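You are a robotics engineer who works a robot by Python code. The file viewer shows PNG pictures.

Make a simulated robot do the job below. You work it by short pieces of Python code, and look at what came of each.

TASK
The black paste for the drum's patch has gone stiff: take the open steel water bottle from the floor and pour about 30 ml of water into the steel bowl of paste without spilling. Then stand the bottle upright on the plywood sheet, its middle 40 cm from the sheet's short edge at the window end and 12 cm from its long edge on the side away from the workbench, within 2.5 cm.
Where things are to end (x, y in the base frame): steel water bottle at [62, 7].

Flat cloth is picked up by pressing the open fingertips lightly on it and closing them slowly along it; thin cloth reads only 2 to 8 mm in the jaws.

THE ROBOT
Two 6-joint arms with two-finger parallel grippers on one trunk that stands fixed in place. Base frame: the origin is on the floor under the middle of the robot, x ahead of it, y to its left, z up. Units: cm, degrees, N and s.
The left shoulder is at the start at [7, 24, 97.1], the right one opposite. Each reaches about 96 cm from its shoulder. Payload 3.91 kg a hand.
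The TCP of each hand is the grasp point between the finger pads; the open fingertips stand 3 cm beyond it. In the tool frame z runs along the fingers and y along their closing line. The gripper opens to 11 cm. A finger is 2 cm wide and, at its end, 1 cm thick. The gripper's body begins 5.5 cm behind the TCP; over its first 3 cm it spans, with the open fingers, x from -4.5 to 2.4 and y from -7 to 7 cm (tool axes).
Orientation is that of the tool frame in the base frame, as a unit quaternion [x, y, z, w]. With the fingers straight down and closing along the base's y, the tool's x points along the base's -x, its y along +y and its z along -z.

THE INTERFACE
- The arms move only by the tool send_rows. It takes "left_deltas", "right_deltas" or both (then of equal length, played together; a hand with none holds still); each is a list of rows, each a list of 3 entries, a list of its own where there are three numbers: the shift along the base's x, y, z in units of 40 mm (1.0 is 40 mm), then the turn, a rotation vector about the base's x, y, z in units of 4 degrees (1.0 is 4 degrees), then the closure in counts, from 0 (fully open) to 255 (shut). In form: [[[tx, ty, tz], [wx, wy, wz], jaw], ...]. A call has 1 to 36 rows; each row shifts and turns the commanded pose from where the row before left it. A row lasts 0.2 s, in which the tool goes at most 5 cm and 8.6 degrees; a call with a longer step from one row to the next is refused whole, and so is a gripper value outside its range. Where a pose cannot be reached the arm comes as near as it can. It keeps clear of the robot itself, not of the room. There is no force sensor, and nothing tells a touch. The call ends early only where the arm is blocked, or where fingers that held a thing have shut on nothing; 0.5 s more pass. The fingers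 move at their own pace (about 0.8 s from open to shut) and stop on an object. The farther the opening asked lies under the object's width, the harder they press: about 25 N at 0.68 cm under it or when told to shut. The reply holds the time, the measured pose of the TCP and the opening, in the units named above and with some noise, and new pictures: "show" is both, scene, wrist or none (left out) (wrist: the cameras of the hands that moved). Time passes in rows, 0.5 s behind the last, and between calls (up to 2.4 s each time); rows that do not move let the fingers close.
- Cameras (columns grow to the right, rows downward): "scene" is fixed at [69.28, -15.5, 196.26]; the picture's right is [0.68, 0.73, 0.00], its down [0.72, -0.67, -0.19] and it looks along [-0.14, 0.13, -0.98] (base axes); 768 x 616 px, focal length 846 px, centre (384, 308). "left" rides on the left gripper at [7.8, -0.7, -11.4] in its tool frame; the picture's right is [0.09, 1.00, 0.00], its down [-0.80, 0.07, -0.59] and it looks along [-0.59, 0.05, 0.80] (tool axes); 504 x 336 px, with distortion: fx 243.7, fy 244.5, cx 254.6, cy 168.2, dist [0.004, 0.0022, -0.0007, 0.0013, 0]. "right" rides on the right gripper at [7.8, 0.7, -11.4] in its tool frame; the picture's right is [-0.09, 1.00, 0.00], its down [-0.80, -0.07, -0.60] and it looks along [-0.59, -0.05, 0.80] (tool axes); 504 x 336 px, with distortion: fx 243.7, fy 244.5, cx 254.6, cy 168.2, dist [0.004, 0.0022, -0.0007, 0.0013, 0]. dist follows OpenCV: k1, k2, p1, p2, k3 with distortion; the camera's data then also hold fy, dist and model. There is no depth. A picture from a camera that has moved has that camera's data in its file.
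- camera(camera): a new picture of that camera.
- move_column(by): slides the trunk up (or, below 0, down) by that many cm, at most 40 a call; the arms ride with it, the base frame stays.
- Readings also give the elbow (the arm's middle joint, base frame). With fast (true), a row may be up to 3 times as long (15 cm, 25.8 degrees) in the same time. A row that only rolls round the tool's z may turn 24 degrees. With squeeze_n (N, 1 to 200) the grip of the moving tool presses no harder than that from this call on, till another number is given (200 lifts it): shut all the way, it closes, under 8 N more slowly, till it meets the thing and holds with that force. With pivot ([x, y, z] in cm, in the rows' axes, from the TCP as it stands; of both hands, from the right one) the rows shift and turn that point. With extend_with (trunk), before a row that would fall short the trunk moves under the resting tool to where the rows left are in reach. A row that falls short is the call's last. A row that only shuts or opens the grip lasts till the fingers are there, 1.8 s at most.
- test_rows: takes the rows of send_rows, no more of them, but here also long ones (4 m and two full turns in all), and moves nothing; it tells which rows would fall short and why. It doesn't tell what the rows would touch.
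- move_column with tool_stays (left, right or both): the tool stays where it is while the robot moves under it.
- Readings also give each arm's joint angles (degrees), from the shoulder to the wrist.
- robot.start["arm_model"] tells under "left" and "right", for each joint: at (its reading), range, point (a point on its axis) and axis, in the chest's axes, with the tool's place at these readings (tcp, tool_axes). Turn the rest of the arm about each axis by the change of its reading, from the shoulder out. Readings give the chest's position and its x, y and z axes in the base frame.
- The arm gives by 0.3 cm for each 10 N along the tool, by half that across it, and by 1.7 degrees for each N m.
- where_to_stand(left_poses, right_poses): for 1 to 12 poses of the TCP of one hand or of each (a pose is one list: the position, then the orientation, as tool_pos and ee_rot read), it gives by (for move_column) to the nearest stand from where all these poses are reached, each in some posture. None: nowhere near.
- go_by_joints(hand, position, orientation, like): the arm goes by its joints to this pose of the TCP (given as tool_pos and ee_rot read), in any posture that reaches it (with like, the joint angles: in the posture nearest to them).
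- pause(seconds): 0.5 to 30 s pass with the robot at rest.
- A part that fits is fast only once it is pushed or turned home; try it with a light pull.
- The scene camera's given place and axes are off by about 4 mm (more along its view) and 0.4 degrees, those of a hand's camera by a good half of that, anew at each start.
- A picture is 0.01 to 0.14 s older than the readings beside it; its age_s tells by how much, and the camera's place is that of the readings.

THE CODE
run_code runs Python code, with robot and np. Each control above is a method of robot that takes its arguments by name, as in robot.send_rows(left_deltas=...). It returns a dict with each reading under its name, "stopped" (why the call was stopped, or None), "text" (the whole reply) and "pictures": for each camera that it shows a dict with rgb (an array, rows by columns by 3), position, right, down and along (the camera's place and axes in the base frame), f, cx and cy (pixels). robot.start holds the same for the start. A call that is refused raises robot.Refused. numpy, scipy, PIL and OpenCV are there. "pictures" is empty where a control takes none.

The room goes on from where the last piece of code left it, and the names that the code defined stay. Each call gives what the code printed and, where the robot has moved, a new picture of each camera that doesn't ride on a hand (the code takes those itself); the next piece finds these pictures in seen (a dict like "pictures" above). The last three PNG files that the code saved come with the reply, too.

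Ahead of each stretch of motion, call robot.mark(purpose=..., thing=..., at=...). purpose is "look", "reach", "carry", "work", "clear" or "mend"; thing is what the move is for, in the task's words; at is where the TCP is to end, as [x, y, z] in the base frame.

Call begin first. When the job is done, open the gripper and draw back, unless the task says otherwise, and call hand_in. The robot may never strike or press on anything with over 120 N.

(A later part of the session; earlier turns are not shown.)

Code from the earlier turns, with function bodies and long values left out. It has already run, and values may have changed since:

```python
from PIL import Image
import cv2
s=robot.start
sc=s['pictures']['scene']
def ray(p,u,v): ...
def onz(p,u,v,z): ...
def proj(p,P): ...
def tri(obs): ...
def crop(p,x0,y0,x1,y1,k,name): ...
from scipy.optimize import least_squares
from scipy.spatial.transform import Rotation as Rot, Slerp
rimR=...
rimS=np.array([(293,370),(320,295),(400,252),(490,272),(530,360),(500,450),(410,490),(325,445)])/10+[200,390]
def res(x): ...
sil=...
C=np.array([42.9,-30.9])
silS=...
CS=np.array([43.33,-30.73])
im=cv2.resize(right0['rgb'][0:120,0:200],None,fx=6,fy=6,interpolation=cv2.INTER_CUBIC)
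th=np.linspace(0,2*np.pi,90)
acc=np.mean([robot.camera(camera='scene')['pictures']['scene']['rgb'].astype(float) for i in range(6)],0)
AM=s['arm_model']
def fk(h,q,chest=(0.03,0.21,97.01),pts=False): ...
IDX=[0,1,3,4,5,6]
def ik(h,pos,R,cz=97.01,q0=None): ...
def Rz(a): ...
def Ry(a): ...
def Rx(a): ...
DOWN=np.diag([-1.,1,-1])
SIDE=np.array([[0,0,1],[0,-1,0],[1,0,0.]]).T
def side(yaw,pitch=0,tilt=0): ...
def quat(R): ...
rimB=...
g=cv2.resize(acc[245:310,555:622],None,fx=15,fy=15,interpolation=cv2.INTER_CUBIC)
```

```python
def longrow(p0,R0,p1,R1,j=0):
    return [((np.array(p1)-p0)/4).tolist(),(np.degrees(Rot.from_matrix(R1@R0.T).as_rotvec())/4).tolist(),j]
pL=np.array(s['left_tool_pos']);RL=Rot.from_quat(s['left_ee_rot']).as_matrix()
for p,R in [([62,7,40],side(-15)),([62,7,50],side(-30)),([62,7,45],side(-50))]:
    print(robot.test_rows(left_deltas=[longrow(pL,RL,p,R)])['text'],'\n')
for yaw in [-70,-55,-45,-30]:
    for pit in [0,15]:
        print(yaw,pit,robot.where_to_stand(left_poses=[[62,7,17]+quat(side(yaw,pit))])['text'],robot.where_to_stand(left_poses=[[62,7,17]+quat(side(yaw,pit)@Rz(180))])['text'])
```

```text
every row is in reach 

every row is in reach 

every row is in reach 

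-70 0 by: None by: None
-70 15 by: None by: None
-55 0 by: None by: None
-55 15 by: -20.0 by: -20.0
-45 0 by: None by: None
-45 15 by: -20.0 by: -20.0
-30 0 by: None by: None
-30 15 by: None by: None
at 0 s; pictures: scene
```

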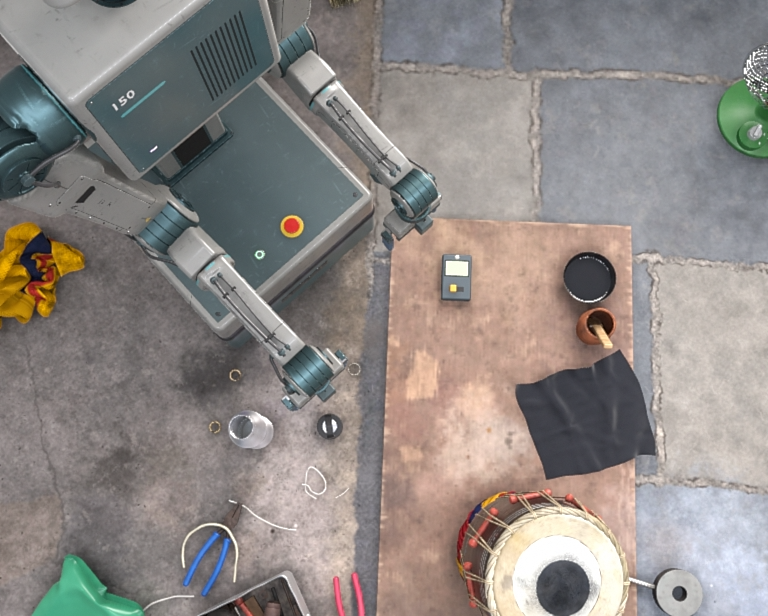

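```python
def segbox(a,b,lo=np.array([-30,-23,0]),hi=np.array([26,23,20])):
    P=a+(b-a)*np.linspace(0,1,40)[:,None]
    return np.linalg.norm(P-np.clip(P,lo,hi),axis=1).min()
def info(h,p,R,cz,q0):
    q,e=ik(h,np.array(p,float),R,cz,q0);_,_,P=fk(h,q,(0.03,0.21,cz),True)
    return q.round(0),round(e,1),P[3].round(0),round(segbox(P[3],P[5]),1)
for yaw in [-45,-20]:
  for pit in [0,10]:
    for z in [15,17,19,21,23,25]:
        t=robot.where_to_stand(left_poses=[[62.4,7,z]+quat(side(yaw,pit))])['text']
        print(yaw,pit,z,t,[ (cz,)+tuple(info('left',[62.4,7,z],side(yaw,pit),cz,[10,-10,0,50,120,-40,30])[i] for i in(1,3))+(info('left',[62.4,7,z],side(yaw,pit),cz,[10,-10,0,50,120,-40,30])[0][3],) for cz in (87,82,77)].__repr__().replace('np.float64',''))
print(info('left',[66,57,12],side(20,0,80),57,[10,26,0,60,50,18,78]),info('left',[64,56,12],side(35,0,80),57,[10,26,0,60,50,18,78]))
```

```text
-45 0 15 by: None [(87, (5.6), (17.7), (6.0)), (82, (1.9), (16.9), (6.0)), (77, (0.0), (11.6), (32.0))]
-45 0 17 by: None [(87, (4.1), (18.4), (6.0)), (82, (0.4), (17.7), (6.0)), (77, (0.0), (11.1), (41.0))]
-45 0 19 by: -20.0 [(87, (2.6), (19.2), (6.0)), (82, (0.0), (15.7), (26.0)), (77, (0.0), (11.1), (49.0))]
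-45 0 21 by: -20.0 [(87, (1.2), (20.0), (6.0)), (82, (0.0), (15.2), (37.0)), (77, (0.0), (11.3), (55.0))]
-45 0 23 by: -20.0 [(87, (0.0), (19.7), (17.0)), (82, (0.0), (15.2), (45.0)), (77, (0.0), (11.7), (60.0))]
-45 0 25 by: -20.0 [(87, (0.0), (19.0), (32.0)), (82, (0.0), (15.5), (52.0)), (77, (0.0), (12.3), (65.0))]
-45 10 15 by: -20.0 [(87, (3.3), (19.1), (6.0)), (82, (0.0), (16.6), (19.0)), (77, (0.0), (11.2), (46.0))]
-45 10 17 by: -20.0 [(87, (1.8), (19.9), (6.0)), (82, (0.0), (15.5), (33.0)), (77, (0.0), (11.3), (52.0))]
-45 10 19 by: -20.0 [(87, (0.3), (20.7), (6.0)), (82, (0.0), (15.3), (42.0)), (77, (0.0), (11.7), (58.0))]
-45 10 21 by: -20.0 [(87, (0.0), (19.4), (27.0)), (82, (0.0), (15.5), (49.0)), (77, (0.0), (12.2), (63.0))]
-45 10 23 by: -20.0 [(87, (0.0), (19.3), (38.0)), (82, (0.0), (16.0), (55.0)), (77, (0.0), (12.8), (68.0))]
-45 10 25 by: -20.0 [(87, (0.0), (19.6), (46.0)), (82, (0.0), (16.6), (61.0)), (77, (0.0), (13.5), (72.0))]
-20 0 15 by: None [(87, (4.3), (14.6), (6.0)), (82, (0.5), (13.8), (6.0)), (77, (0.0), (8.0), (42.0))]
-20 0 17 by: None [(87, (2.8), (15.3), (6.0)), (82, (0.0), (12.1), (26.0)), (77, (0.0), (8.1), (49.0))]
-20 0 19 by: None [(87, (1.3), (15.9), (6.0)), (82, (0.0), (11.7), (37.0)), (77, (0.0), (8.5), (55.0))]
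-20 0 21 by: None [(87, (0.0), (15.8), (16.0)), (82, (0.0), (12.0), (46.0)), (77, (0.0), (9.2), (61.0))]
-20 0 23 by: None [(87, (0.0), (15.3), (32.0)), (82, (0.0), (12.5), (52.0)), (77, (0.0), (10.0), (66.0))]
-20 0 25 by: -20.0 [(87, (0.0), (15.7), (42.0)), (82, (0.0), (13.2), (58.0)), (77, (0.0), (10.9), (71.0))]
-20 10 15 by: None [(87, (2.0), (15.9), (6.0)), (82, (0.0), (12.0), (33.0)), (77, (0.0), (8.6), (53.0))]
-20 10 17 by: None [(87, (0.4), (16.6), (6.0)), (82, (0.0), (12.1), (42.0)), (77, (0.0), (9.1), (59.0))]
-20 10 19 by: None [(87, (0.0), (15.6), (27.0)), (82, (0.0), (12.5), (50.0)), (77, (0.0), (9.8), (64.0))]
-20 10 21 by: None [(87, (0.0), (15.7), (38.0)), (82, (0.0), (13.1), (56.0)), (77, (0.0), (10.7), (69.0))]
-20 10 23 by: -20.0 [(87, (0.0), (16.3), (46.0)), (82, (0.0), (13.9), (61.0)), (77, (0.0), (11.6), (73.0))]
-20 10 25 by: -20.0 [(87, (0.0), (17.0), (53.0)), (82, (0.0), (14.9), (66.0)), (77, (0.0), (12.6), (77.0))]
(array([ 8., 27.,  0., 67., 65., 15., 64.]), np.float64(0.0), array([14., 43., 21.]), np.float64(20.1)) (array([ 7., 23.,  0., 72., 95., 29., 30.]), np.float64(0.0), array([14., 40., 20.]), np.float64(17.0))
at 0 s; pictures: scene
```

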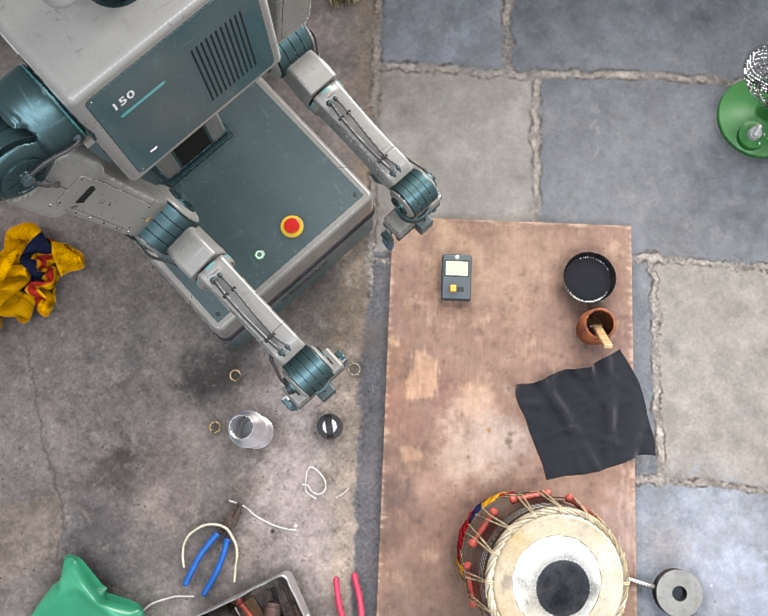

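```python
cmd={'left':(np.array(s['left_tool_pos'],float),DOWN.copy()),'right':(np.array(s['right_tool_pos'],float),DOWN.copy())}
jaw={'left':0,'right':0}
def ease(t): return t*t*(3-2*t)
def bez(P,t):
    P=[np.array(p,float) for p in P]
    while len(P)>1: P=[a+(b-a)*t for a,b in zip(P[:-1],P[1:])]
    return P[0]
def path(a,b,n,via=(),rw=(0,1)):
    sl=Slerp([0,1],Rot.from_matrix([a[1],b[1]]))
    return [(bez([a[0],*via,b[0]],ease(i/n)),sl(ease(np.clip((i/n-rw[0])/(rw[1]-rw[0]),0,1))).as_matrix()) for i in range(1,n+1)]
def mkrows(a,poses,j):
    rows=[];js=j if hasattr(j,'__len__') else [j]*len(poses)
    for b,jj in zip(poses,js):
        rows.append(longrow(a[0],a[1],b[0],b[1],int(round(jj))));a=b
    return rows
last=s
def meas(h,r=None):
    r=r or last
    return np.array(r[h+'_tool_pos'],float),Rot.from_quat(r[h+'_ee_rot']).as_matrix()
def report(r,hs=('left','right')):
    print('t',r['time'],'stopped',r['stopped'],'chest',r['chest position'])
    for h in hs:
        p,R=meas(h,r)
        print(h,p,'err',(p-cmd[h][0]).round(2),np.degrees(Rot.from_matrix(R@cmd[h][1].T).as_rotvec()).round(2),'w',r[h+'_gripper_width'],r[h+'_joint angles'])
def go(left=None,right=None,jl=None,jr=None,test=False,quiet=False,**kw):
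    global last
    a={}
    if left is not None: a['left_deltas']=mkrows(cmd['left'],left,jaw['left'] if jl is None else jl)
    if right is not None: a['right_deltas']=mkrows(cmd['right'],right,jaw['right'] if jr is None else jr)
    if test: 
        t=robot.test_rows(**a)['text'];print(t);return t
    r=robot.send_rows(**a,**kw);last=r
    for h,P in(('left',left),('right',right)):
        if P is not None: cmd[h]=P[-1];jaw[h]=a[h+'_deltas'][-1][2]
    if not quiet or r['stopped']: report(r,[h for h in('left','right') if h+'_deltas' in a])
    return r
def chk(h,poses,cz,q,every=3):
    for i,(p,R) in enumerate(poses):
        q,e,el,cl=info(h,p,R,cz,q)
        if i%every==every-1 or i==len(poses)-1: print(' ',i,p.round(0),q,e,'elb',el,'base',cl)
    return q
B=np.array([43.1,-30.85]);PH=12
H=np.array([53,-9]);ZB=17
print('R');q=chk('right',path(cmd['right'],(np.r_[B,24.4],Rz(60)@DOWN),9),97,AM['right']['at'])
q=chk('right',path((np.r_[B,24.4],Rz(60)@DOWN),(np.r_[H,ZB+24.4],Rz(120)@DOWN),9),97,q)
Rpark=Rz(92)@Ry(-42)@DOWN;ppark=np.array([70,9,62.])
q=chk('right',path((np.r_[H,ZB+24.4],Rz(120)@DOWN),(ppark,Rpark),12,via=[np.r_[H,ZB+40]]),97,q)
print(info('right',ppark-[0,0,39],Rpark,58,q))
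print('L');RH=side(-60,PH);pre=np.r_[H,ZB+16]-12*RH[:,2]
q=chk('left',path(cmd['left'],(pre,RH),18),97,AM['left']['at'])
q=chk('left',[(np.r_[H,ZB+16],RH)],97,q)
q=chk('left',path((np.r_[H,ZB+16],RH),(np.array([70,58,62.]),side(-22,PH)),18),97,q)
for t,z in [(0,23),(30,20),(60,14),(80,11.5),(90,12.5)]:
    q=chk('left',[(np.array([72,57,z]),side(-22,PH,t))],58,q)
go(right=path(cmd['right'],(np.r_[B,24.4],Rz(60)@DOWN),12),test=True)
```

```text
R
  2 [ 47. -18.  33.] [  3.  -7.   0.  83.  -7. -86. -15.] 0.0 elb [ 11. -19.  57.] base 34.4
  5 [ 44. -26.  27.] [  1.   3.   0.  76.   3. -78. -45.] 0.0 elb [ 10. -26.  56.] base 30.6
  8 [ 43. -31.  24.] [  1.   7.   0.  71.   8. -72. -63.] 0.0 elb [ 10. -29.  56.] base 29.0
  2 [ 46. -25.  29.] [  2.   2.   0.  77.   2. -80. -76.] 0.0 elb [ 11. -25.  56.] base 31.7
  5 [ 50. -15.  37.] [   8.  -11.    0.   83.  -11.  -91. -103.] 0.0 elb [ 14. -16.  58.] base 37.0
  8 [53. -9. 41.] [  12.  -18.    0.   82.  -18.  -95. -118.] 0.0 elb [ 17. -11.  59.] base 39.4
  2 [53. -9. 46.] [  14.  -17.    0.   87.  -10. -103. -114.] 0.0 elb [ 18. -12.  60.] base 39.5
  5 [57. -4. 54.] [  23.  -16.    0.   87.    7. -112.  -98.] 0.0 elb [ 24. -12.  62.] base 41.5
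  8 [65.  4. 60.] [  36.  -18.    0.   71.   22. -103.  -81.] 0.0 elb [ 31. -11.  67.] base 46.8
  11 [70.  9. 62.] [ 44. -19.   0.  56.  28. -93. -76.] 0.0 elb [ 35. -11.  71.] base 51.6
(array([ 44., -19.,   0.,  56.,  28., -93., -76.]), np.float64(0.0), array([ 35., -11.,  32.]), np.float64(15.1))
L
  2 [37. 21. 31.] [ -9.  -2.   0.  93.   4. -86.   7.] 0.0 elb [ 2. 23. 56.] base 31.8
  5 [39. 17. 32.] [ -5.  -0.   0.  87.  22. -90.  24.] 0.0 elb [ 6. 24. 56.] base 31.8
  8 [42. 12. 33.] [ -2.   1.   0.  80.  45. -85.  45.] 0.0 elb [ 8. 25. 56.] base 30.2
  11 [44.  7. 34.] [ -2.  -1.   0.  74.  65. -72.  59.] 0.0 elb [ 7. 23. 56.] base 26.9
  14 [46.  3. 35.] [ -3.  -5.   0.  70.  79. -60.  66.] 0.0 elb [ 6. 21. 56.] base 23.9
  17 [47.  1. 35.] [ -4.  -7.   0.  69.  85. -55.  68.] 0.0 elb [ 6. 19. 56.] base 22.7
  0 [53 -9 33] [  9. -15.   0.  46.  87. -48.  56.] 0.0 elb [15. 14. 58.] base 24.2
  2 [54. -4. 35.] [  6. -12.   0.  55.  85. -49.  64.] 0.0 elb [13. 16. 57.] base 25.7
  5 [57.  8. 41.] [  4.  -2.   0.  70.  86. -48.  79.] 0.0 elb [11. 23. 56.] base 29.5
  8 [62. 24. 48.] [  4.  14.   0.  78.  94. -44.  93.] 0.0 elb [12. 34. 58.] base 36.9
  11 [66. 41. 54.] [  9.  30.   0.  75. 106. -40.  99.] 0.0 elb [14. 45. 62.] base 47.5
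  14 [69. 53. 60.] [ 16.  39.   0.  66. 113. -41. 100.] 0.0 elb [18. 50. 67.] base 54.5
  17 [70. 58. 62.] [ 20.  42.   0.  60. 114. -42.  99.] 0.0 elb [19. 52. 69.] base 57.0
  0 [72 57 23] [ 24.  40.   0.  57. 111. -43.  99.] 0.0 elb [22. 50. 30.] base 29.2
  0 [72 57 20] [ 22.  37.   0.  57. 114. -36.  64.] 0.0 elb [21. 49. 29.] base 27.4
  0 [72 57 14] [ 23.  33.   0.  45. 132. -35.  11.] 0.0 elb [22. 46. 27.] base 24.4
  0 [72. 57. 12.] [ 26.  30.   0.  35. 143. -41. -22.] 0.0 elb [24. 45. 27.] base 23.1
  0 [72. 57. 12.] [ 26.  30.   0.  36. 146. -41. -34.] 0.0 elb [24. 45. 27.] base 23.1
every row is in reach
at 0 s; pictures: scene
```

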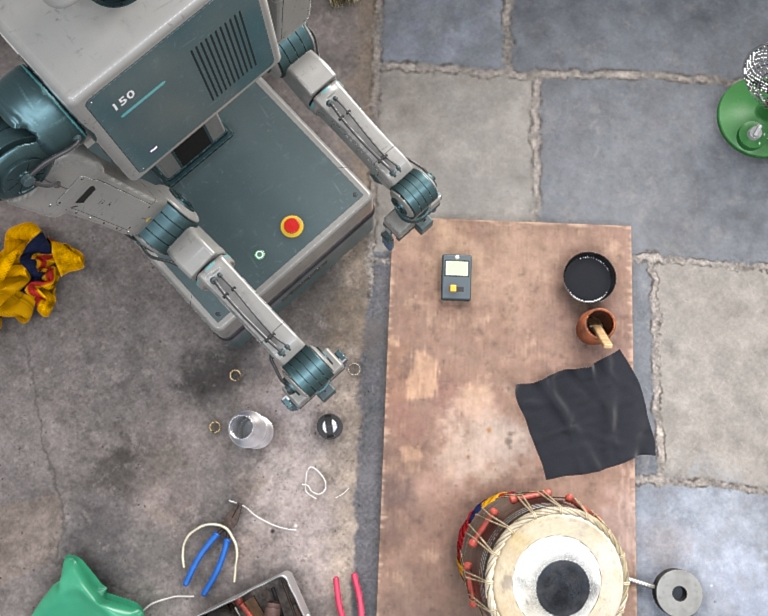

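```python
def avg(c,n=6):
    ps=[robot.camera(camera=c)['pictures'][c] for i in range(n)]
    p=dict(ps[-1]);p['f32']=np.mean([q['rgb'].astype(np.float32) for q in ps],0);p['rgb']=np.round(p['f32']).astype(np.uint8)
    for k in('position','right','down','along'): p[k]=np.mean([q[k] for q in ps],0)
    return p
def save(p,name,k=2): Image.fromarray(p['rgb']).resize((p['rgb'].shape[1]*k,p['rgb'].shape[0]*k),Image.BICUBIC).save(name)
robot.mark(purpose='reach',thing='steel water bottle',at=[43.1,-30.85,24.4])
r=go(right=path(cmd['right'],(np.r_[B,32],Rz(60)@DOWN),12,via=[np.r_[B,37]]),jr=np.linspace(0,50,12))
R1=avg('right');save(R1,'a.png',3)
print(proj(R1,[np.r_[B,24]]))
```

```text
t 3.8 stopped None chest [0.26, -0.03, 97.25]
right [ 43.17 -30.84  32.15] err [0.07 0.01 0.15] [-0.21  0.14  0.  ] w 8.8 [-2.1, 8.6, 0.0, 86.8, 8.5, -84.9, -60.4]
[[255.08110821 104.37828974]]
at 4 s; pictures: scene, a.png
```

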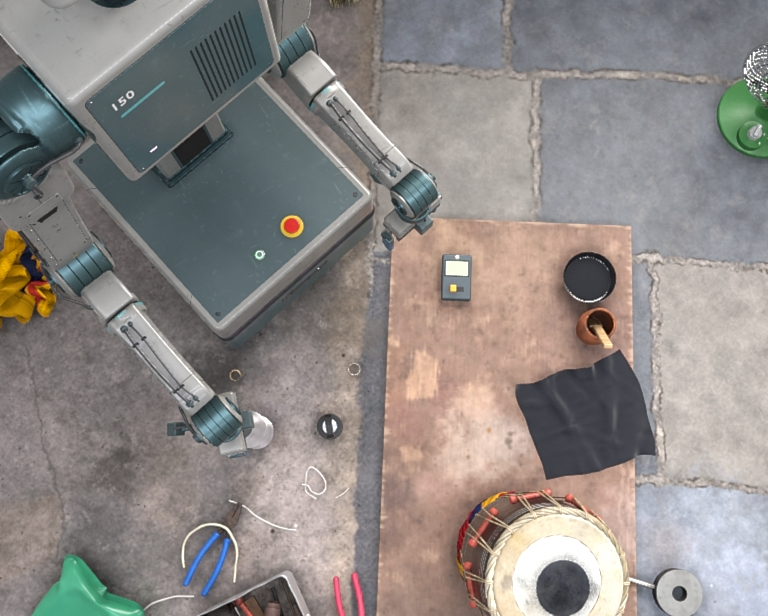

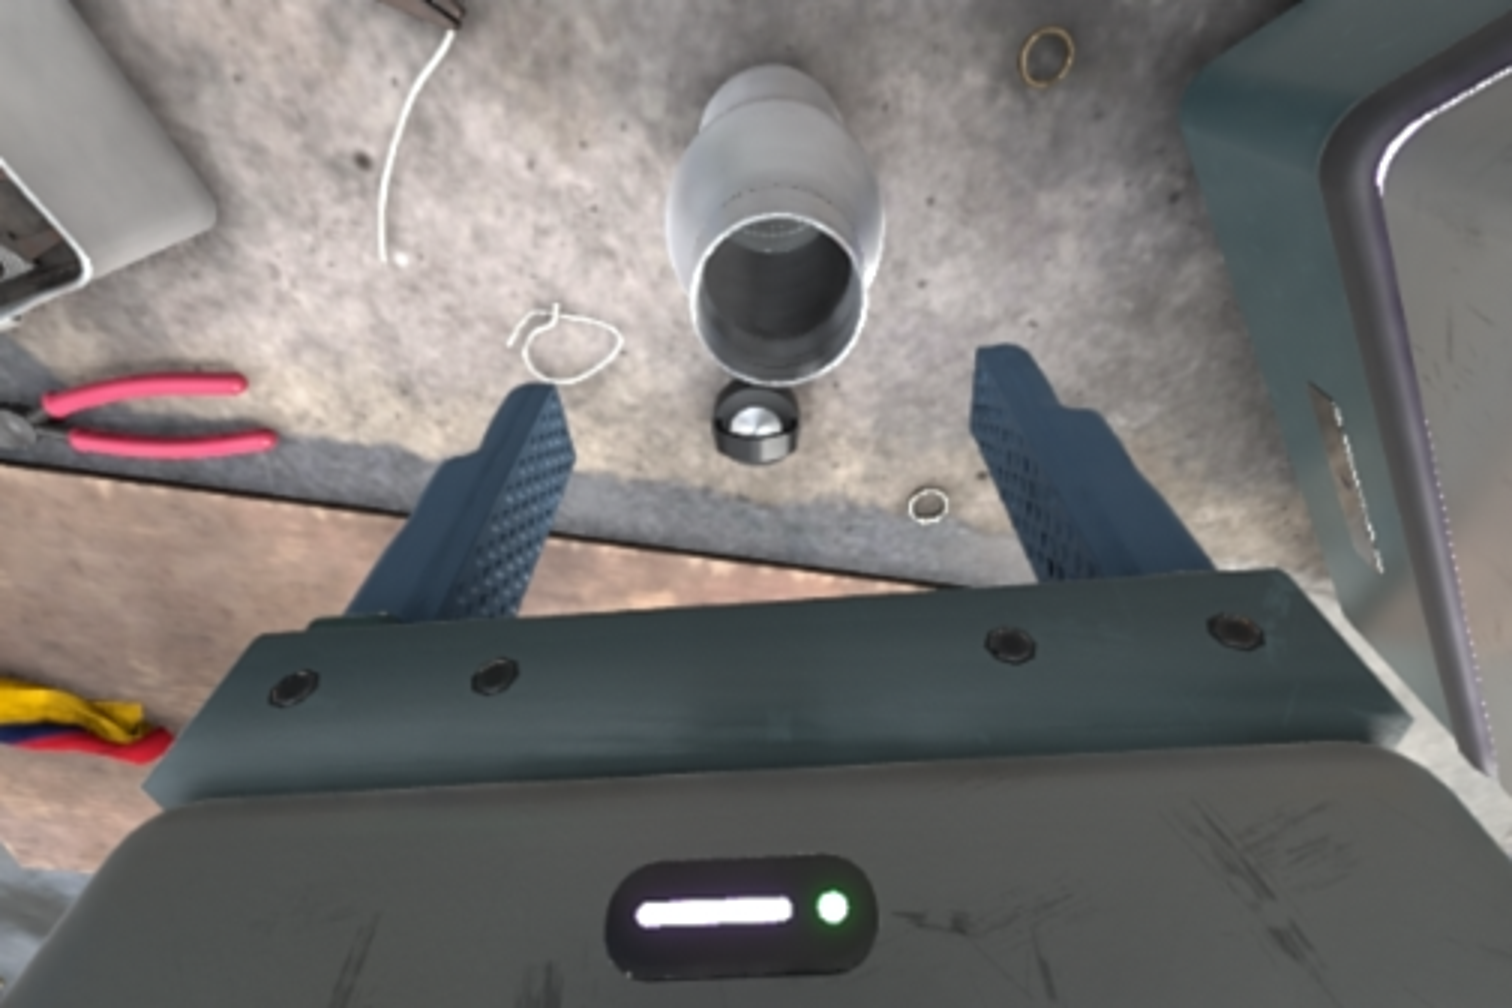

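```python
def zoom(p,x0,y0,x1,y1,k,name,gain=1,off=0,pts=()):
    g=cv2.resize(p.get('f32',p['rgb'].astype(np.float32))[y0:y1,x0:x1],None,fx=k,fy=k,interpolation=cv2.INTER_CUBIC)
    g=np.clip((g-off)*gain,0,255).astype(np.uint8)
    for u,v in pts: cv2.circle(g,(int((u-x0)*k),int((v-y0)*k)),1,(255,0,0),-1)
    Image.fromarray(g).save(name)
zoom(R1,215,15,305,135,10,'a.png',1.4)
rim1=np.array([(692,300),(710,245),(745,219),(780,213),(825,228),(855,262),(865,305),(850,350),(815,377),(780,385),(735,374),(703,342)])/3
def res(x):
    r=[]
    for p,pts,w in((right0,rimR,1),(R1,rim1,1.5),(sc,rimS,.3)):
        for u,v in pts:
            q=onz(p,u,v,x[2]); r.append(w*(np.hypot(q[0]-x[0],q[1]-x[1])-x[3]))
    return r
f=least_squares(res,[43,-31,24,2.5]);print(f.x,np.round(f.fun,2))
def circ(p,pts,z,x0):
    Q=np.array([onz(p,u,v,z) for u,v in pts])
    return least_squares(lambda x:np.hypot(Q[:,0]-x[0],Q[:,1]-x[1])-x[2],x0).x
for z in(23.5,24,24.5): print(z,circ(R1,rim1,z,[43,-31,2]),circ(right0,rimR,z,[43,-31,2]))
p,R=meas('right')
print('tips',proj(R1,[p+R@np.array(a) for a in[(1,4.4,3),(-1,4.4,3),(1,-4.4,3),(-1,-4.4,3)]])*3)
print('ring',onz(R1,929/3,505/3,.2),onz(R1,1047/3,57/3,.2),onz(sc,235,375,.2))
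```

```text
[ 42.75386929 -30.8474848   24.03134274   2.41062188] [-0.09 -0.1  -0.15 -0.15 -0.07 -0.06  0.01  0.1   0.13  0.09  0.12 -0.02
 -0.15  0.01  0.09  0.1   0.06  0.04  0.09  0.14  0.04 -0.03 -0.1  -0.16
 -0.13 -0.17 -0.13  0.03  0.13  0.18  0.12 -0.04]
23.5 [ 42.78427771 -30.66217701   2.48053932] [ 42.94868667 -31.27529578   2.45279825]
24 [ 42.68287707 -30.8258859    2.41880365] [ 42.89562391 -30.8989935    2.40193142]
24.5 [ 42.58147643 -30.98959478   2.35706797] [ 42.84256114 -30.52269122   2.3510646 ]
tips [[967.51332315 344.30753571]
 [960.6966777  426.5828761 ]
 [557.96633376 378.54497419]
 [579.84506164 456.16217468]]
ring [46.98040936 -4.16788069  0.2       ] [ 29.05837115 -25.87497989   0.2       ] [ 29.71264916 -26.10302044   0.2       ]
at 4 s; pictures: a.png
```

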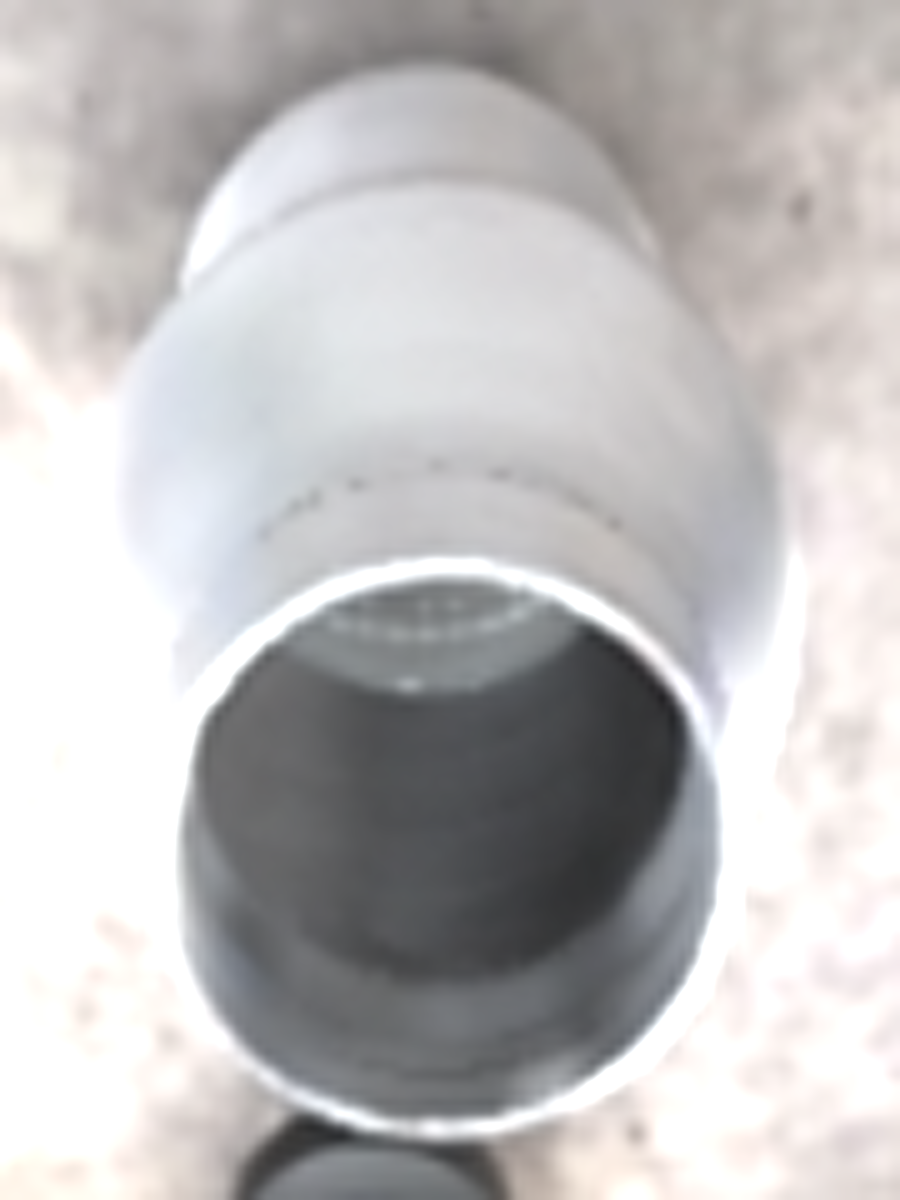

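```python
C1=np.array([42.68,-30.83])
for z in [8,9,10,11,12]: print(z,[round(np.linalg.norm(onz(R1,215+u/10,15+v/10,z)[:2]-C1),2) for u,v in[(430,696),(283,642),(590,622)]])
B=np.array([42.78,-30.87])
P=path(cmd['right'],(np.r_[B,24.3],Rz(60)@DOWN),7,via=[np.r_[B,29]])
r=go(right=P+[P[-1]]*2,jr=list(np.linspace(55,100,7))+[255,255])
R2=avg('right',3);save(R2,'a.png',2)
```

```text
8 [np.float64(3.59), np.float64(3.45), np.float64(3.5)]
9 [np.float64(3.28), np.float64(3.19), np.float64(3.24)]
10 [np.float64(2.97), np.float64(2.94), np.float64(2.99)]
11 [np.float64(2.66), np.float64(2.69), np.float64(2.75)]
12 [np.float64(2.34), np.float64(2.46), np.float64(2.51)]
t 6.6 stopped None chest [0.26, -0.03, 97.25]
right [ 42.69 -30.84  24.46] err [-0.09  0.03  0.16] [0.18 0.37 0.  ] w 4.84 [0.3, 7.3, 0.0, 71.8, 7.8, -72.4, -62.4]
at 7 s; pictures: scene, a.png
```

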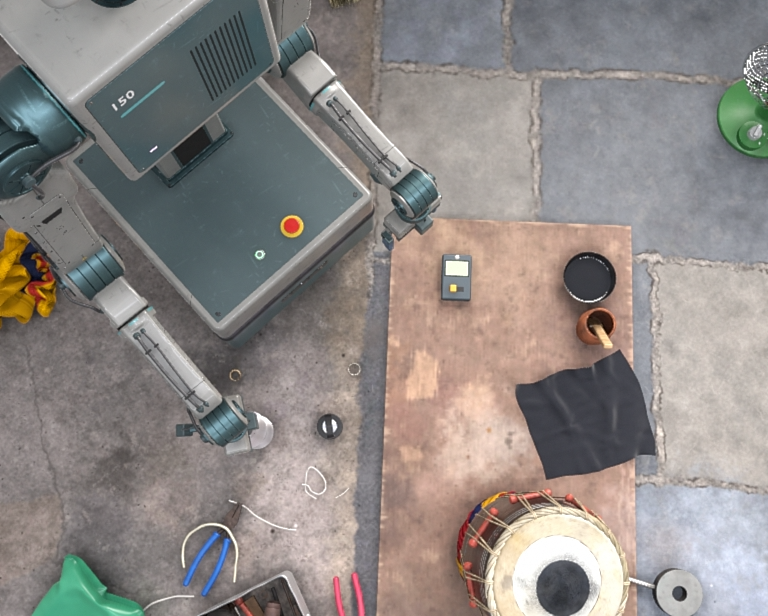

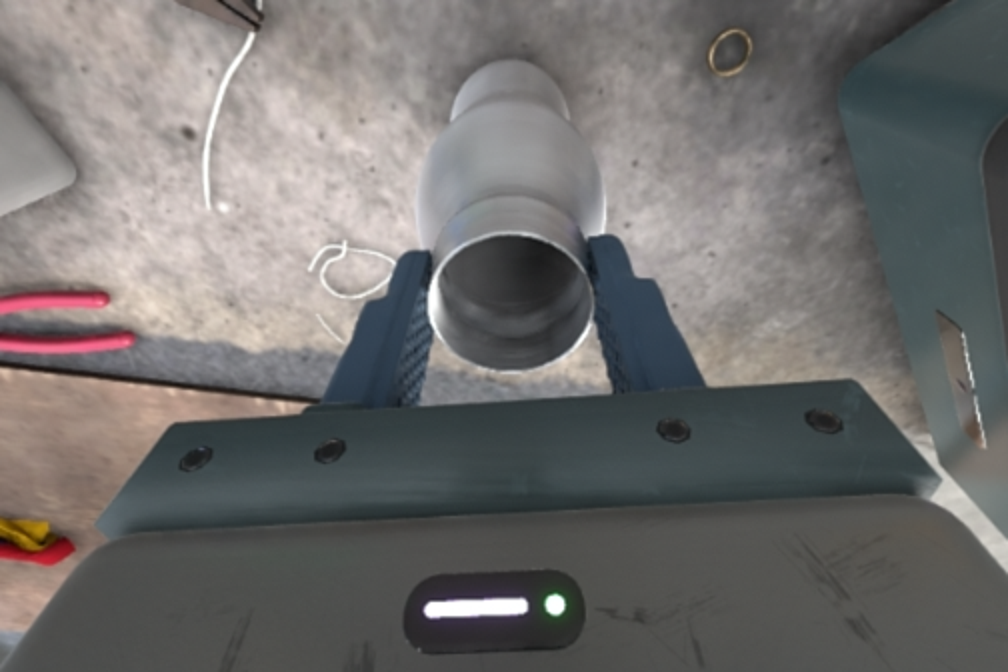

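```python
robot.mark(purpose='carry',thing='steel water bottle',at=[53,-9,ZB+24.3])
pre=np.r_[H,ZB+16]-13*RH[:,2]
n=26
PR=path(cmd['right'],(np.r_[H,ZB+24.3],Rz(120)@DOWN),n,via=[np.r_[B,ZB+22]])
PL=path(cmd['left'],(pre,RH),n)
t=go(left=PL,right=PR,test=True)
if 'every row' in t:
    r=go(left=PL,right=PR)
    R3=avg('right',4);save(R3,'a.png',2)
    L3=avg('left',6);save(L3,'b.png',3)
```

```text
right hand would fall short: row 21, 22, 23, 24, 25 (row 21: the arm would meet the robot's body; short by 1.3 cm and 2.0 degrees; the last pose is in reach with the trunk moved by 20.0 cm; with extend_with the robot looks for a place from which the rows are in reach)
at 7 s; pictures: scene
```

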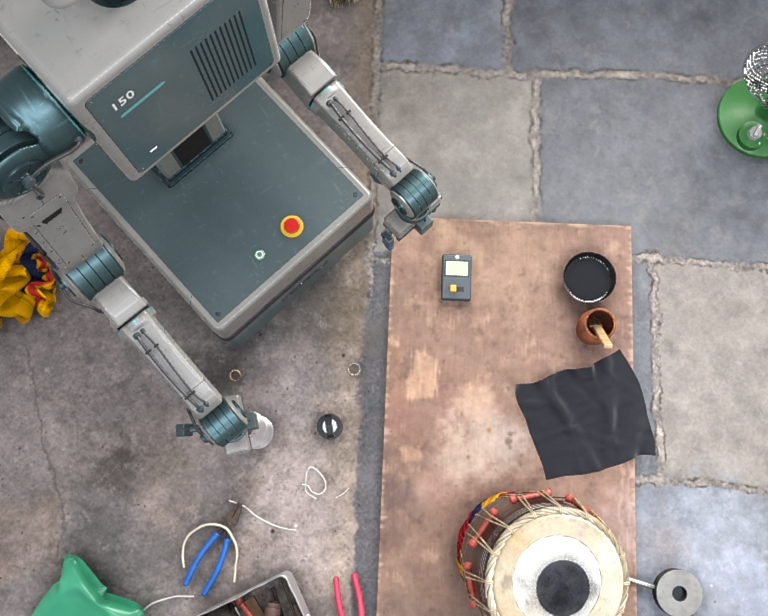

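```python
for Hc,yaw,zb in [([53,-11],-70,17),([55,-10],-70,18),([52,-12],-75,17),([56,-9],-65,21),([57,-11],-70,22)]:
    Hc=np.array(Hc);Rh=side(yaw,PH)
    PR=path(cmd['right'],(np.r_[Hc,zb+24.3],Rz(180+yaw)@DOWN),26,via=[np.r_[B,zb+22]])
    a=(np.r_[Hc,zb+16]-13*Rh[:,2],Rh);b=(np.r_[Hc,zb+16],Rh)
    PL=path(cmd['left'],a,26)+path(a,b,8)
    print(Hc,yaw,zb,info('right',*PR[-1],97,[12,-18,0,82,-18,-95,-118])[:2],info('left',*b,97,[9,-15,0,46,87,-48,56])[:2])
    go(left=PL,right=PR+[PR[-1]]*8,test=True)
for pp in ([70,9,62],[72,6,62],[72,3,62]):
    go(right=path(cmd['right'],(np.array([55,-12,48.]),Rz(110)@DOWN),16)+path((np.array([55,-12,48.]),Rz(110)@DOWN),(np.array(pp),Rpark),16),test=True)
```

```text
[ 53 -11] -70 17 (array([  12.,  -16.,    0.,   83.,  -15.,  -95., -108.]), np.float64(0.0)) (array([ 15., -15.,   0.,  37.,  83., -55.,  55.]), np.float64(0.0))
left hand would fall short: row 32, 33, 34 (row 32: the arm would meet the robot's body; short by 0.9 cm and 0.0 degrees; no clear posture reaches the last pose from here; with extend_with the robot looks for a place from which the rows are in reach)
right hand would fall short: row 22, 23, 24, 25 (row 22: the arm would meet the robot's body; short by 0.8 cm and 1.0 degrees; the last pose is in reach with the trunk moved by 15.0 cm; with extend_with the robot looks for a place from which the rows are in reach)
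[ 55 -10] -70 18 (array([  15.,  -16.,    0.,   80.,  -16.,  -96., -107.]), np.float64(0.0)) (array([ 17., -14.,   0.,  37.,  83., -56.,  57.]), np.float64(0.0))
left hand would fall short: row 33, 34 (row 33: the arm would meet the robot's body; short by 1.3 cm and 0.0 degrees; no clear posture reaches the last pose from here; with extend_with the robot looks for a place from which the rows are in reach)
right hand would fall short: row 22, 23, 24, 25 (row 22: the arm would meet the robot's body; short by 1.5 cm and 2.0 degrees; the last pose is in reach with the trunk moved by 20.0 cm; with extend_with the robot looks for a place from which the rows are in reach)
[ 52 -12] -75 17 (array([  10.,  -15.,    0.,   85.,  -15.,  -96., -104.]), np.float64(0.0)) (array([ 17., -15.,   0.,  35.,  81., -59.,  55.]), np.float64(0.0))
left hand would fall short: row 32, 33, 34 (row 32: the arm would meet the robot's body; short by 1.4 cm and 0.0 degrees; no clear posture reaches the last pose from here; with extend_with the robot looks for a place from which the rows are in reach)
right hand would fall short: row 23, 24, 25 (row 23: the arm would meet the robot's body; short by 1.0 cm and 1.0 degrees; the last pose is in reach with the trunk moved by 10.0 cm; with extend_with the robot looks for a place from which the rows are in reach)
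[56 -9] -65 21 (array([  17.,  -18.,    0.,   82.,  -17.,  -99., -112.]), np.float64(0.0)) (array([ 12., -14.,   0.,  50.,  79., -53.,  66.]), np.float64(0.0))
left hand would fall short: row 32, 33, 34 (row 32: the arm would meet the robot's body; short by 0.7 cm and 0.0 degrees; no clear posture reaches the last pose from here; with extend_with the robot looks for a place from which the rows are in reach)
right hand would fall short: row 21, 22, 23, 24, 25 (row 21: the arm would meet the robot's body; short by 1.8 cm and 2.0 degrees; the last pose is in reach with the trunk moved by 20.0 cm; with extend_with the robot looks for a place from which the rows are in reach)
[ 57 -11] -70 22 (array([  18.,  -16.,    0.,   82.,  -15., -101., -108.]), np.float64(0.0)) (array([ 16., -15.,   0.,  45.,  77., -56.,  66.]), np.float64(0.0))
left hand would fall short: row 32, 33, 34 (row 32: the arm would meet the robot's body; short by 2.0 cm and 0.0 degrees; no clear posture reaches the last pose from here; with extend_with the robot looks for a place from which the rows are in reach)
right hand would fall short: row 22, 23, 24, 25 (row 22: the arm would meet the robot's body; short by 1.2 cm and 1.0 degrees; the last pose is in reach with the trunk moved by 15.0 cm; with extend_with the robot looks for a place from which the rows are in reach)
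right hand would fall short: row 13, 14, 15, 16, 17, 18, 19, 20, 21, 22, 23, 24, 25, 26, 27, 28, 29, 30, 31 (row 13: the arm would meet the robot's body; short by 1.3 cm and 2.0 degrees; another posture of the arm reaches the last pose; with extend_with the robot looks for a place from which the rows are in reach)
right hand would fall short: row 13, 14, 15, 16, 17, 18, 19, 20, 21, 22, 23, 24, 25, 26, 27, 28, 29, 30, 31, 32 (row 13: the arm would meet the robot's body; short by 1.3 cm and 2.0 degrees; another posture of the arm reaches the last pose; with extend_with the robot looks for a place from which the rows are in reach)
right hand would fall short: row 13, 14, 15, 16 (row 13: the arm would meet the robot's body; short by 1.3 cm and 2.0 degrees; another posture of the arm reaches the last pose; with extend_with the robot looks for a place from which the rows are in reach)
at 7 s; pictures: scene
```

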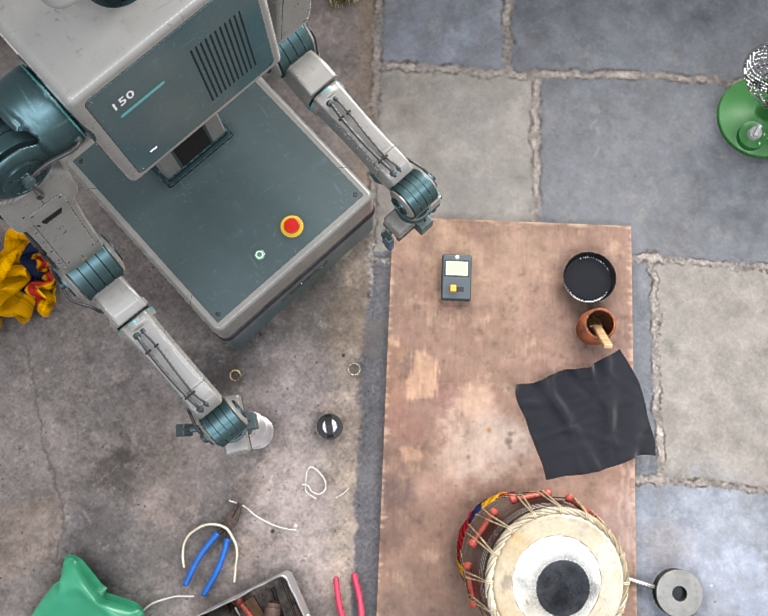

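```python
for Hc,yaw,zb in [([58,-10.5],-85,24),([64,-10],-80,32),([68,-9.5],-75,37),([70,-9],-72,40),([66,-9.7],-78,34)]:
    Hc=np.array(Hc);Rh=side(yaw,PH)
    PR=path(cmd['right'],(np.r_[Hc,zb+24.3],Rz(180+yaw)@DOWN),28,via=[np.r_[B,zb+15]])
    a=(np.r_[Hc,zb+16]-13*Rh[:,2],Rh);b=(np.r_[Hc,zb+16],Rh)
    PL=path(cmd['left'],a,28)+path(a,b,8)
    print(Hc,yaw,zb,ik('right',*PR[-1],97,[12,-18,0,82,-18,-95,-118])[0].round(1),ik('left',*b,97,[9,-15,0,46,87,-48,56])[0].round(1))
    go(left=PL,right=PR+[PR[-1]]*8,test=True)
```

```text
[ 58.  -10.5] -85 24 [  20.4  -16.2    0.    82.5  -15.6 -103.3  -92.8] [ 25.4 -13.1   0.   36.5  73.2 -69.7  65.6]
right hand would fall short: row 23, 24, 25, 26, 27 (row 23: the arm would meet the robot's body; short by 1.0 cm and 1.0 degrees; the last pose is in reach with the trunk moved by 20.0 cm; with extend_with the robot looks for a place from which the rows are in reach)
[ 64 -10] -80 32 [  32.1  -15.8    0.    77.4  -14.2 -110.1  -96.4] [ 27.1 -13.8   0.   47.7  69.8 -68.4  79.4]
right hand would fall short: row 27 (row 27: the arm would meet the robot's body; short by 0.5 cm and 0.0 degrees; the last pose is in reach with the trunk moved by 5.0 cm; with extend_with the robot looks for a place from which the rows are in reach)
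[68.  -9.5] -75 37 [  40.6  -15.2    0.    71.3  -12.5 -112.5  -99.8] [ 29.4 -14.1   0.   52.3  67.8 -65.4  87.4]
right hand would fall short: row 18, 19 (row 18: joint 5 at its end (1 is at the shoulder); short by 2.7 cm and 2.0 degrees; another posture of the arm reaches the last pose; with extend_with the robot looks for a place from which the rows are in reach)
[70 -9] -72 40 [  45.3  -15.2    0.    67.6  -11.6 -113.6 -101.7] [ 30.5 -14.2   0.   55.4  66.  -63.9  92.4]
right hand would fall short: row 16, 17, 18, 19 (row 16: joint 5 at its end (1 is at the shoulder); short by 2.6 cm and 2.0 degrees; another posture of the arm reaches the last pose; with extend_with the robot looks for a place from which the rows are in reach)
[66.  -9.7] -78 34 [  36.   -15.5    0.    74.2  -13.4 -110.8  -97.5] [ 28.6 -13.7   0.   48.7  69.5 -67.1  82.3]
every row is in reach
at 7 s; pictures: scene
```

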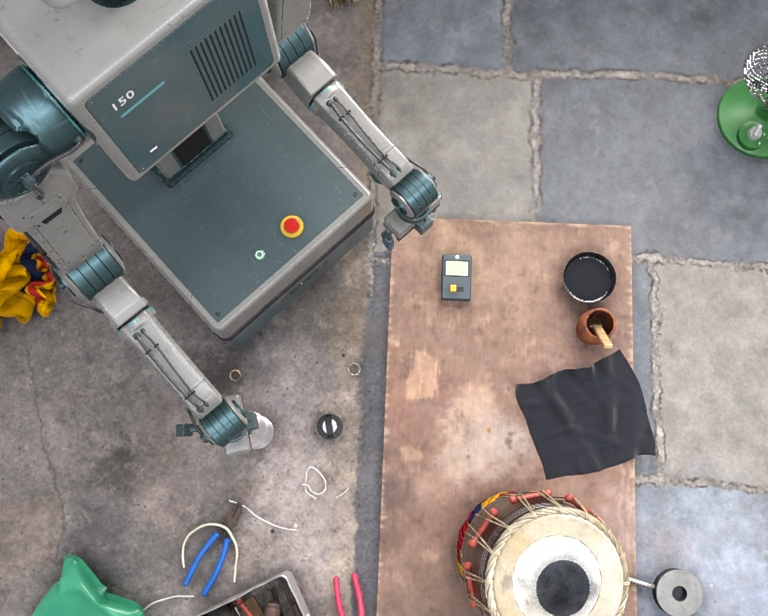

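```python
H=np.array([69.5,-9.8]);ZB=35;YH=-75;RH=side(YH,PH)
hr=(np.r_[H,ZB+24.3],Rz(180+YH)@DOWN)
PR=path(cmd['right'],hr,22,via=[np.r_[B,ZB+6]])
up=(np.r_[H+[1,0],ZB+30],Rz(180+YH)@DOWN)
ppark=np.array([73,5,66.])
PR2=path(hr,(ppark,Rpark),14,via=[np.r_[H,ZB+34],np.r_[H+[3,0],ZB+34]],rw=(.25,1))
a=(np.r_[H,ZB+16]-13*RH[:,2],RH);b=(np.r_[H,ZB+15.5]+1*RH[:,2],RH)
PL=path(cmd['left'],a,28)+path(a,b,8)
q=chk('right',PR+PR2,97,last['right_joint angles']);print(info('right',ppark-[0,0,39],Rpark,58,q))
q=chk('left',PL,97,last['left_joint angles'],6)
go(right=PR+PR2,test=True)
go(left=PL,right=PR+[PR[-1]]*14,test=True)
for yaw in(-45,-55): print(robot.where_to_stand(left_poses=[[62.5,7,16.5]+quat(side(yaw,PH))])['text'],info('left',[62.5,7,16.5],side(yaw,PH),79,q))
```

```text
2 [ 43. -31.  26.] [ -0.   8.   0.  75.   8. -75. -64.] 0.0 elb [  9. -29.  56.] base 30.0
  5 [ 44. -30.  30.] [ -1.   8.   0.  83.   8. -82. -69.] 0.0 elb [  8. -29.  56.] base 33.0
  8 [ 46. -28.  37.] [  2.   6.   0.  90.   6. -92. -76.] 0.0 elb [ 10. -28.  56.] base 36.4
  11 [ 51. -24.  44.] [  10.    0.    0.   93.    0. -102.  -86.] 0.0 elb [ 16. -24.  57.] base 37.0
  14 [ 58. -19.  51.] [  21.   -7.    0.   88.   -7. -109.  -94.] 0.0 elb [ 24. -19.  60.] base 39.9
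  17 [ 65. -13.  56.] [  33.  -12.    0.   76.  -10. -110.  -98.] 0.0 elb [ 31. -15.  65.] base 44.9
  20 [ 69. -10.  59.] [  41.  -14.    0.   67.  -11. -109.  -99.] 0.0 elb [ 35. -14.  68.] base 49.3
  23 [ 70. -10.  61.] [  43.  -14.    0.   67.  -11. -110.  -99.] 0.0 elb [ 35. -14.  69.] base 50.1
  26 [70. -9. 65.] [  46.  -14.    0.   68.   -8. -115.  -98.] 0.1 elb [ 37. -14.  71.] base 52.2
  29 [72. -6. 68.] [  50.  -12.    0.   65.   10. -114.  -87.] 0.0 elb [ 39. -15.  73.] base 54.2
  32 [73.  0. 67.] [  50.  -13.    0.   58.   26. -103.  -78.] 0.0 elb [ 39. -15.  73.] base 54.6
  35 [73.  5. 66.] [ 50. -15.   0.  54.  32. -96. -75.] 0.0 elb [ 39. -13.  73.] base 54.6
(array([ 50., -15.,   0.,  54.,  32., -96., -75.]), np.float64(0.0), array([ 39., -13.,  34.]), np.float64(18.9))
  5 [40. 20. 34.] [ -5.  -2.   0.  92.   7. -93.  10.] 0.0 elb [ 6. 23. 56.] base 33.8
  11 [48. 14. 40.] [   9.    0.    0.   82.   33. -102.   39.] 0.0 elb [16. 24. 57.] base 36.6
  17 [57.  8. 47.] [ 19.   0.   0.  70.  59. -93.  69.] 0.0 elb [22. 24. 59.] base 38.8
  23 [65.  4. 52.] [ 23.  -3.   0.  65.  73. -78.  88.] 0.0 elb [25. 22. 60.] base 40.1
  29 [67.  0. 53.] [ 25.  -6.   0.  61.  73. -72.  91.] 0.0 elb [26. 20. 61.] base 40.8
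  35 [ 70. -11.  50.] [ 35. -14.   0.  38.  73. -62.  79.] 0.0 elb [32. 14. 66.] base 45.1
right hand would fall short: row 28 (row 28: joint 5 at its end (1 is at the shoulder); short by 1.4 cm and 4.0 degrees; another posture of the arm reaches the last pose; with extend_with the robot looks for a place from which the rows are in reach)
every row is in reach
by: -20.0 (array([ 14.,  -3.,   0.,  46., 101., -43.,  59.]), np.float64(0.0), array([19., 22., 40.]), np.float64(13.0))
by: -20.0 (array([ 19.,  -2.,   0.,  39.,  97., -53.,  59.]), np.float64(0.0), array([22., 23., 41.]), np.float64(15.1))
at 7 s; pictures: scene
```

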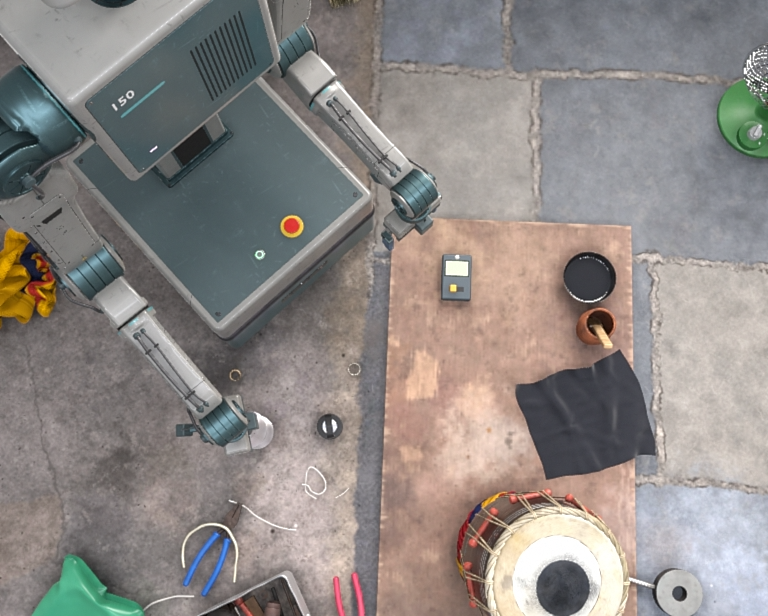

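```python
robot.mark(purpose='carry',thing='steel water bottle',at=hr[0].tolist())
pre=np.r_[H,ZB+16]-13*RH[:,2]
n=30
PR=path(cmd['right'],hr,n,via=[np.r_[B,ZB+7]])
PL=path(cmd['left'],(pre,RH),n)
t=go(left=PL,right=PR,test=True)
if 'every row' in t:
    r=go(left=PL,right=PR)
    R3=avg('right',4);save(R3,'a.png',2)
    L3=avg('left',6);save(L3,'b.png',3)
```

```text
every row is in reach
t 13.8 stopped None chest [0.4, 0.13, 96.98]
left [66.1   2.25 53.74] err [-0.11 -0.23  0.04] [ 0.39 -0.   -0.22] w 11.02 [23.5, -3.7, 0.0, 65.9, 74.1, -73.9, 92.7]
right [69.55 -9.64 59.46] err [0.05 0.16 0.16] [ 0.14  0.18 -0.05] w 4.84 [41.7, -14.5, 0.0, 67.0, -11.2, -109.2, -99.0]
at 14 s; pictures: scene, a.png, b.png
```

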